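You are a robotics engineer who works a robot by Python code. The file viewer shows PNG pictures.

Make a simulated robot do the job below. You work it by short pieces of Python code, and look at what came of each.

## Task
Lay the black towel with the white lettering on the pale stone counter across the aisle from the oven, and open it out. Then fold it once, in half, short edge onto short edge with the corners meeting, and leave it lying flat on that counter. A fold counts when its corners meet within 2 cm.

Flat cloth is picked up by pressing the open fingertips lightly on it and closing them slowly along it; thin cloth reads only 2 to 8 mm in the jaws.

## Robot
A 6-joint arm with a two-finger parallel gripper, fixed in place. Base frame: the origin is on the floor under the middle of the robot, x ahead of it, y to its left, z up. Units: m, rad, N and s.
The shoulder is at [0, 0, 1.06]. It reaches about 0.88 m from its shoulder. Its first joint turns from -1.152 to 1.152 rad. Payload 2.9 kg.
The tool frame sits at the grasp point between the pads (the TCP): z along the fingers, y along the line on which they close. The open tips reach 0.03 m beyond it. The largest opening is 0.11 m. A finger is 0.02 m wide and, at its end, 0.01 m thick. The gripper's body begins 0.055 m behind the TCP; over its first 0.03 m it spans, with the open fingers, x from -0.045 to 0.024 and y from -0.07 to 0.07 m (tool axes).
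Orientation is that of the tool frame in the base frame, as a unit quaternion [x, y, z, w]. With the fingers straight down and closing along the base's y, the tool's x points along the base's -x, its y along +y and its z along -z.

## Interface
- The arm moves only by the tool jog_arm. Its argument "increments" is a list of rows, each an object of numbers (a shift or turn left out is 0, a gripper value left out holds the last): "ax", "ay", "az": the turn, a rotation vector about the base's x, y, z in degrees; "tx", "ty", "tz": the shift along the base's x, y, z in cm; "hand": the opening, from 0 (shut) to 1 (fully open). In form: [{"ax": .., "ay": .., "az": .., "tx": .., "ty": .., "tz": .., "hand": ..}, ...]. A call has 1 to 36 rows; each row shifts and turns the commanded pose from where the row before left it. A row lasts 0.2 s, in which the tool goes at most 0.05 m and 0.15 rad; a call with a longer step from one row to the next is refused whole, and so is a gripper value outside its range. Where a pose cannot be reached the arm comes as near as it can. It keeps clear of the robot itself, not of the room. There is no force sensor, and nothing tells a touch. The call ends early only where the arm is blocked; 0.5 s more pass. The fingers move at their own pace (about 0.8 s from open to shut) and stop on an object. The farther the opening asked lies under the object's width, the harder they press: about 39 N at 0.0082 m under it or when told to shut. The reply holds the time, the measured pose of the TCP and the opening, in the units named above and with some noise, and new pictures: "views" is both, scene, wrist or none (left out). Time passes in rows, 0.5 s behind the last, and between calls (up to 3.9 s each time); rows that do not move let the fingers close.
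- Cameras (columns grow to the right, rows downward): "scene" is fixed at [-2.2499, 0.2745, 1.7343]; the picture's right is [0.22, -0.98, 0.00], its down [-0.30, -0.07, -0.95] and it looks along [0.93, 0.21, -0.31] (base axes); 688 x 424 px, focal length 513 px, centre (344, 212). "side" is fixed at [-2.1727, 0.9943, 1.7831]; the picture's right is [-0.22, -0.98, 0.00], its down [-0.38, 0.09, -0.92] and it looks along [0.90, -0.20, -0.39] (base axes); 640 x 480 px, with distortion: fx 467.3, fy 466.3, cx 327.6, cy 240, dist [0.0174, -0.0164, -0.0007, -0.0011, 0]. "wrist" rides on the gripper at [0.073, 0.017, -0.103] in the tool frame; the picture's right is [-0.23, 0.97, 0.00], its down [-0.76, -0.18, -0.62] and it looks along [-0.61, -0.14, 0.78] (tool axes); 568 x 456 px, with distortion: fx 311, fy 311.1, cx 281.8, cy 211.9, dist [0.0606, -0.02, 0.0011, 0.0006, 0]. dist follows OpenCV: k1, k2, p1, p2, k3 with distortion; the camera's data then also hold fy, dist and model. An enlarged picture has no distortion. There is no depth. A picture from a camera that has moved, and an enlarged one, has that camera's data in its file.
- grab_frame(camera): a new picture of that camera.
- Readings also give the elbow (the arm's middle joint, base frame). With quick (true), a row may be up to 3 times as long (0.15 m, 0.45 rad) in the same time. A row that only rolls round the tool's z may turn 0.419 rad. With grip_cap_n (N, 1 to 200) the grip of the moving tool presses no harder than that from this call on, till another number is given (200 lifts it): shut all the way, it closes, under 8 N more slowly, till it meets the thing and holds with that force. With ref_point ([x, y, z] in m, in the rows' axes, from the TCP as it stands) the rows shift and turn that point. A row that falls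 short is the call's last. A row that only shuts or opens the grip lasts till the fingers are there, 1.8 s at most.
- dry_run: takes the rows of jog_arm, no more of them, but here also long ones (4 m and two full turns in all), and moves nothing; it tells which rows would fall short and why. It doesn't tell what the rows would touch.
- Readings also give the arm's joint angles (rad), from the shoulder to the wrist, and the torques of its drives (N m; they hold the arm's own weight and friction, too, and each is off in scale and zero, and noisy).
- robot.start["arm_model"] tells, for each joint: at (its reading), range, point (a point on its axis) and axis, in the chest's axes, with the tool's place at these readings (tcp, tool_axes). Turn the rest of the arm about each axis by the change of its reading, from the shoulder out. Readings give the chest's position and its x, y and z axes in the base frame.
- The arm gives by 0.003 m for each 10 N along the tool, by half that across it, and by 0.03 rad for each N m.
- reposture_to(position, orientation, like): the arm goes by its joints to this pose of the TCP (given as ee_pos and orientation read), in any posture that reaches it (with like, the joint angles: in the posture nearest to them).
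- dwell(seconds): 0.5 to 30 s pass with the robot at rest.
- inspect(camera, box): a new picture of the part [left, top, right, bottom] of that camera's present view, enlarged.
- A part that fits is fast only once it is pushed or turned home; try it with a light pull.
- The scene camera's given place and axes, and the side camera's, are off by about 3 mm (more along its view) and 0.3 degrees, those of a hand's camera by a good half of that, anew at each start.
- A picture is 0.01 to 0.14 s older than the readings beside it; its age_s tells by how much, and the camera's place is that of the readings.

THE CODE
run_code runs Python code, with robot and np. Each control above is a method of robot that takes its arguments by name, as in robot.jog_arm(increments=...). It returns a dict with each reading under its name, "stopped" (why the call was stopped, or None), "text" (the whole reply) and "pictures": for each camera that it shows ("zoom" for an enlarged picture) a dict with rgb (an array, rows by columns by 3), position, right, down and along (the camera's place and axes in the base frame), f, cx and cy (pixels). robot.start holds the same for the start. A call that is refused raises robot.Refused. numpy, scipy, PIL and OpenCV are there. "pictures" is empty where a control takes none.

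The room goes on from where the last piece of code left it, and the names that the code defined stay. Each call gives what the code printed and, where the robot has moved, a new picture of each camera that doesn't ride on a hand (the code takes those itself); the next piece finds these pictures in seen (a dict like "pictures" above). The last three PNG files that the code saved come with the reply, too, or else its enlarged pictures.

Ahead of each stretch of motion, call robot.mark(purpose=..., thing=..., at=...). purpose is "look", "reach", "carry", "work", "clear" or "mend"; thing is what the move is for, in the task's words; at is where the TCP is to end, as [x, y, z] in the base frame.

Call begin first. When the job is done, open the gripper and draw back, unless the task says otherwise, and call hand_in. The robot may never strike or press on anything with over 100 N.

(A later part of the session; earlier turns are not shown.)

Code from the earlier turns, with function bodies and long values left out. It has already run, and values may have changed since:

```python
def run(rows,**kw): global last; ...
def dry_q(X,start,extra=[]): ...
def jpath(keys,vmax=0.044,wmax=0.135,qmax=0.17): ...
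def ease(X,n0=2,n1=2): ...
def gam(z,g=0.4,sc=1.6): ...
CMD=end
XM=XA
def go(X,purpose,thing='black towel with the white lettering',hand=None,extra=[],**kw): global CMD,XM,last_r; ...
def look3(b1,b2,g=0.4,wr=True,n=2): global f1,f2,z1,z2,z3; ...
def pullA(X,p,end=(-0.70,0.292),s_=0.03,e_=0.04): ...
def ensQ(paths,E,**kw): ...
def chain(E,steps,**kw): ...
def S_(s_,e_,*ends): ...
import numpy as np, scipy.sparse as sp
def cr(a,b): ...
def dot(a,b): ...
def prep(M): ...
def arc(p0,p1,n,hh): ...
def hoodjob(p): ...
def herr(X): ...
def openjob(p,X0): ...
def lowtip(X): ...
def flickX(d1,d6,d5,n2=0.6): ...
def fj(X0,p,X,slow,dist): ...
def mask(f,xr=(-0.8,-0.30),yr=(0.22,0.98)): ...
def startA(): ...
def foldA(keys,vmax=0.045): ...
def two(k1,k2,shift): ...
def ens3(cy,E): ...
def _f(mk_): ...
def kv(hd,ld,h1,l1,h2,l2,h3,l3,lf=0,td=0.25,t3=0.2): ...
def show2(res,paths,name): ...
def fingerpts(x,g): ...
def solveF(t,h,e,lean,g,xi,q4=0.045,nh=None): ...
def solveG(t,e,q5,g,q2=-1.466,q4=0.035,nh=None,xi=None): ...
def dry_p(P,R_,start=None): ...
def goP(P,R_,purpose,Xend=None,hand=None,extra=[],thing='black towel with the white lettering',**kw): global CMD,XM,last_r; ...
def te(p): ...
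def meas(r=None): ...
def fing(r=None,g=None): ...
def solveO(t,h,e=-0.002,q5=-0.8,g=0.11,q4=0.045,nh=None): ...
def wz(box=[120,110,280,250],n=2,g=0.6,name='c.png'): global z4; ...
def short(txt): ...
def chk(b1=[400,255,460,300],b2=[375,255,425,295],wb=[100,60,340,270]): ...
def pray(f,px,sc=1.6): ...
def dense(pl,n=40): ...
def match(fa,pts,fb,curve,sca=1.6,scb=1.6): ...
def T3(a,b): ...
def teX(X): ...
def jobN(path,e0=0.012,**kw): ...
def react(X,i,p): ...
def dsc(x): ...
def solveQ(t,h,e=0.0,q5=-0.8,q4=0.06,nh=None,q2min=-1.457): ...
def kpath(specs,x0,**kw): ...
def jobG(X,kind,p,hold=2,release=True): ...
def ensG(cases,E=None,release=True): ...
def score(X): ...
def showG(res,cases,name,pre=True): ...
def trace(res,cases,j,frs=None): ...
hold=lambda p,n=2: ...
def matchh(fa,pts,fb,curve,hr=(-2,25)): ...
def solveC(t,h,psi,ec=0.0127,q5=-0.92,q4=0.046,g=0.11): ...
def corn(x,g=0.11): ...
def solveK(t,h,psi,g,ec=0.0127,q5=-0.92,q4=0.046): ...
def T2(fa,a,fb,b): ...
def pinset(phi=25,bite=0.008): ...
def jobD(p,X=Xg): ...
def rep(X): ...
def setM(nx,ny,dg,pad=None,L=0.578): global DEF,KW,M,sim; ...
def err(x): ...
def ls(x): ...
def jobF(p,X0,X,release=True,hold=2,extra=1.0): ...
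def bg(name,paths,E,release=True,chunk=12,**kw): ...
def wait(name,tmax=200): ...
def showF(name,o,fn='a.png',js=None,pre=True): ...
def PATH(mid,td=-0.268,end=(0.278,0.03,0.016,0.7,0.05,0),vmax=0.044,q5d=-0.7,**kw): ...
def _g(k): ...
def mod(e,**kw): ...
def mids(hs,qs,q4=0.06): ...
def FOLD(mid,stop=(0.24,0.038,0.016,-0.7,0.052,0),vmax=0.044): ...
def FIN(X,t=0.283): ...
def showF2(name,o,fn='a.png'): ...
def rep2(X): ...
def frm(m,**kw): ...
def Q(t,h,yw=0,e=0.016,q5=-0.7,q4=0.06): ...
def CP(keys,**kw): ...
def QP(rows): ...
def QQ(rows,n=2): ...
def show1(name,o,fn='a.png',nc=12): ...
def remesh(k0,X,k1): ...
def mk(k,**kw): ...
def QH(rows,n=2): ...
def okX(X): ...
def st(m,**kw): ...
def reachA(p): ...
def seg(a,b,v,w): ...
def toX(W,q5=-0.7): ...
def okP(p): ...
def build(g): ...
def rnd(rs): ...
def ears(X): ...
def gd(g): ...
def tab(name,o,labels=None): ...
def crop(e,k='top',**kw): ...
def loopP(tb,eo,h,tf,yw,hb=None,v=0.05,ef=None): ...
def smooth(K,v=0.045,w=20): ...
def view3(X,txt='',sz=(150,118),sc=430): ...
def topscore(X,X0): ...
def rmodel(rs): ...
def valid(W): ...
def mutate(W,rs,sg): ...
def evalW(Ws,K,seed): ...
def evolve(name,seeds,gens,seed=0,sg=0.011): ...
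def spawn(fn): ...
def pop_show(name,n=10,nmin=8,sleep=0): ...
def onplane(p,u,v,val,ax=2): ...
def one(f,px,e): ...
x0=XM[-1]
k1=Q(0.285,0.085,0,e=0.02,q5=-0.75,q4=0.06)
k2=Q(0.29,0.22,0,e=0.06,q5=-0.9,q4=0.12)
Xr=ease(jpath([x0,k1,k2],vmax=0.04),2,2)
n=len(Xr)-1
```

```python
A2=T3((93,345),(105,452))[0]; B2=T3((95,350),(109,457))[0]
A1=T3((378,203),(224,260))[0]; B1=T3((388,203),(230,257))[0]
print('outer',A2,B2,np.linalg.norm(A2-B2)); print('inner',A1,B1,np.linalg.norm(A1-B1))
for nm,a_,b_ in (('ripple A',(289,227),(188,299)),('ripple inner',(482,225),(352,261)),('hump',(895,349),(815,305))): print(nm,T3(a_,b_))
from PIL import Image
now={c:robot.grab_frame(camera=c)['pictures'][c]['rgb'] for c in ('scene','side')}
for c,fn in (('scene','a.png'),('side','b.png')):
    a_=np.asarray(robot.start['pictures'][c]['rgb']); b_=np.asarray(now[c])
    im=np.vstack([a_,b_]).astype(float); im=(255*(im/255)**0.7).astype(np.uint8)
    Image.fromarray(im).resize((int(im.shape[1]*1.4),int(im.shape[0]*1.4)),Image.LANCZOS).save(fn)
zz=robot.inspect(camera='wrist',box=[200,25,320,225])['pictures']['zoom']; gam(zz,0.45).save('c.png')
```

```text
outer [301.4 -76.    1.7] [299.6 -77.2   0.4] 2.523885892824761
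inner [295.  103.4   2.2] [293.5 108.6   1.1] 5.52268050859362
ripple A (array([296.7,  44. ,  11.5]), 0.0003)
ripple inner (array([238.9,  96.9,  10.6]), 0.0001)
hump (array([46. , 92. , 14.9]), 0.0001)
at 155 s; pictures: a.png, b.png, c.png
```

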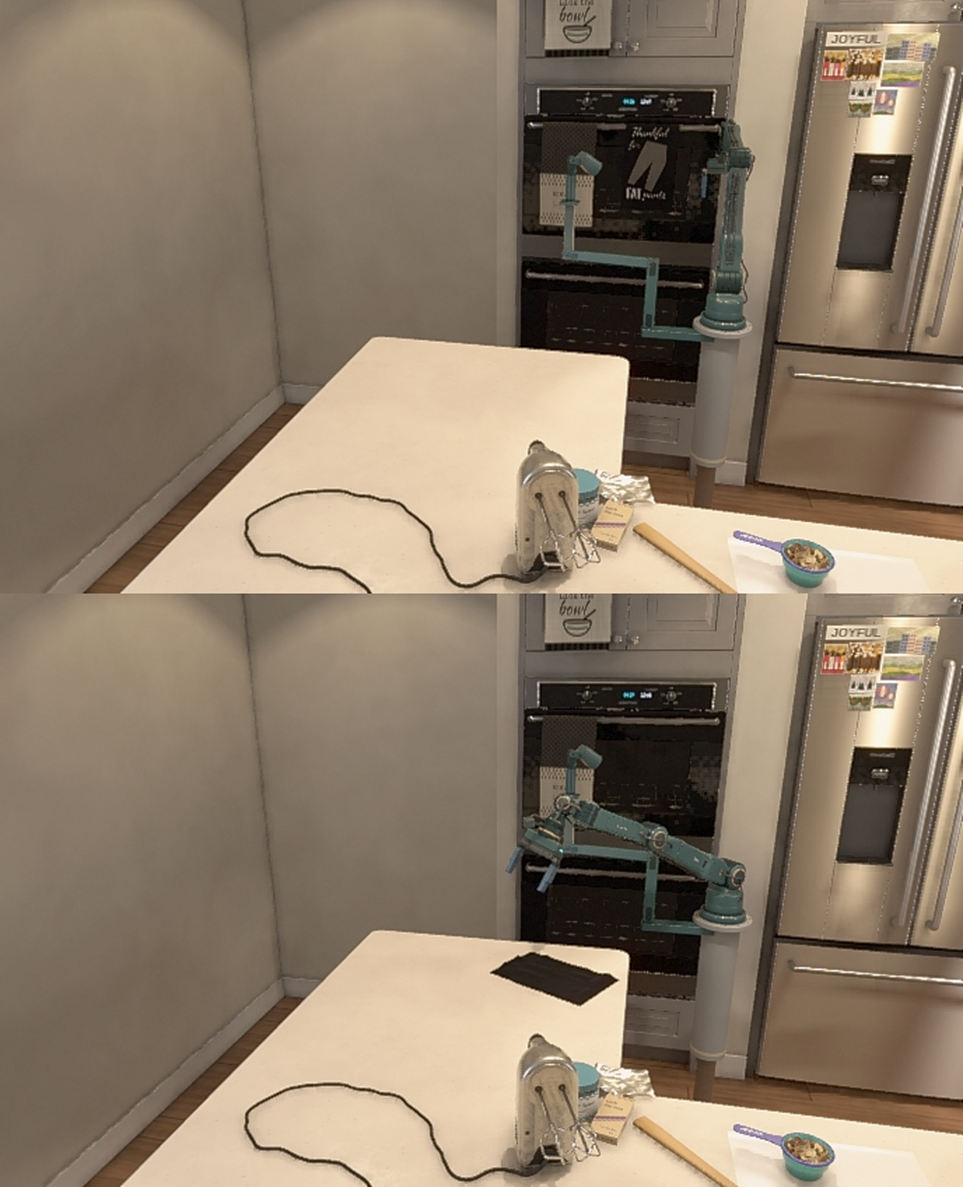

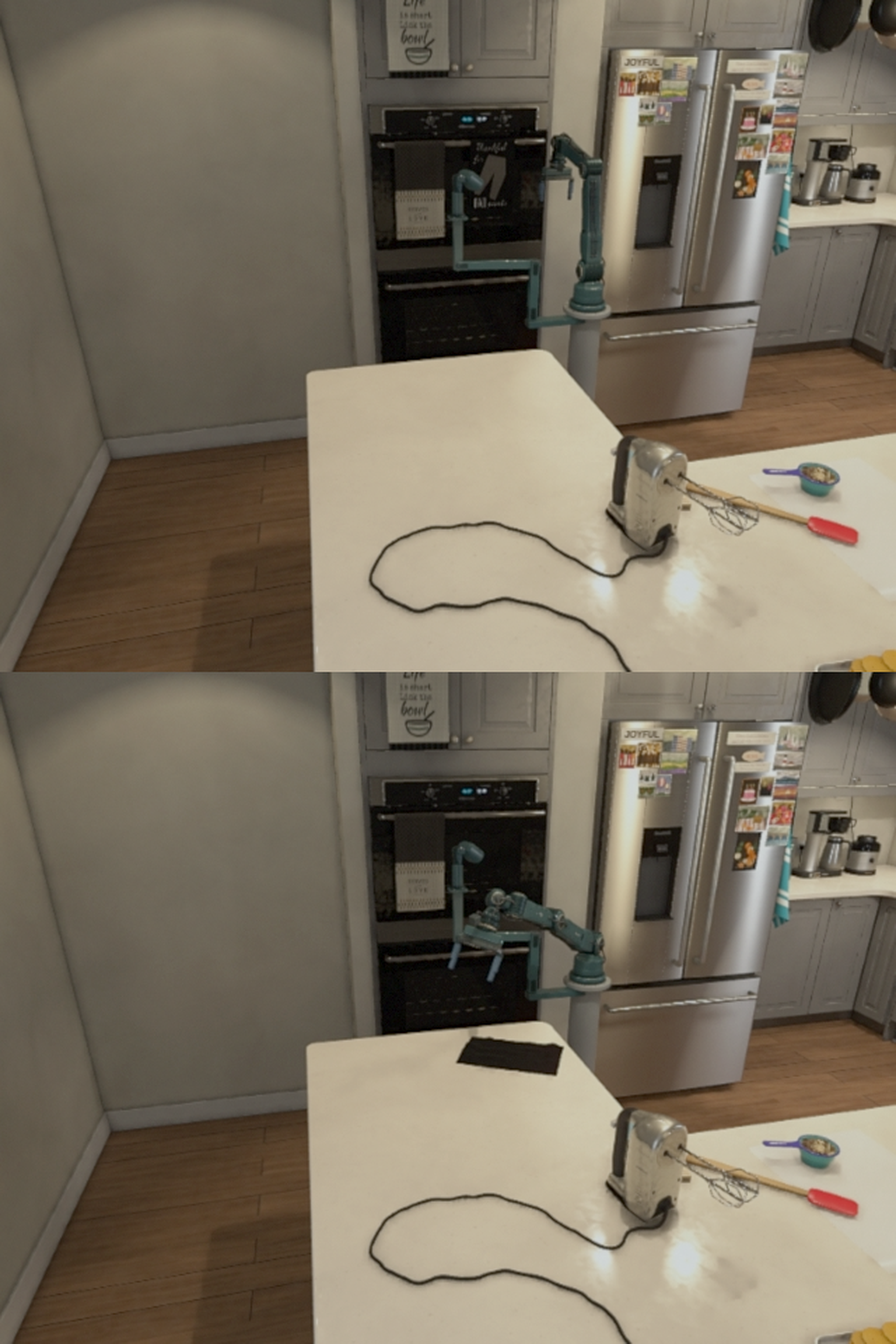

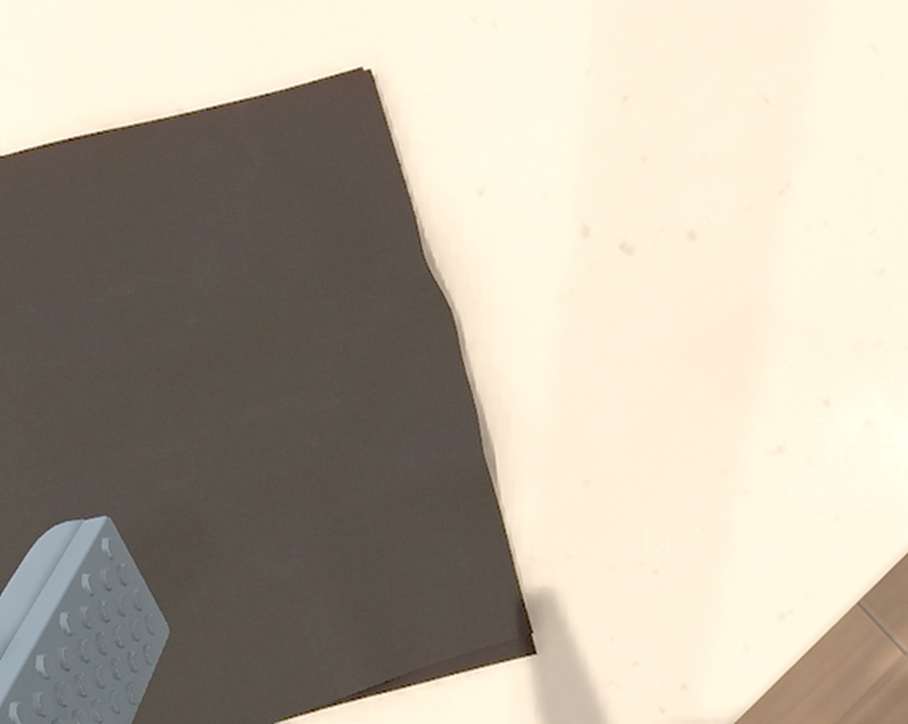

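Request:
hand_in()

```text
Handed in.
```

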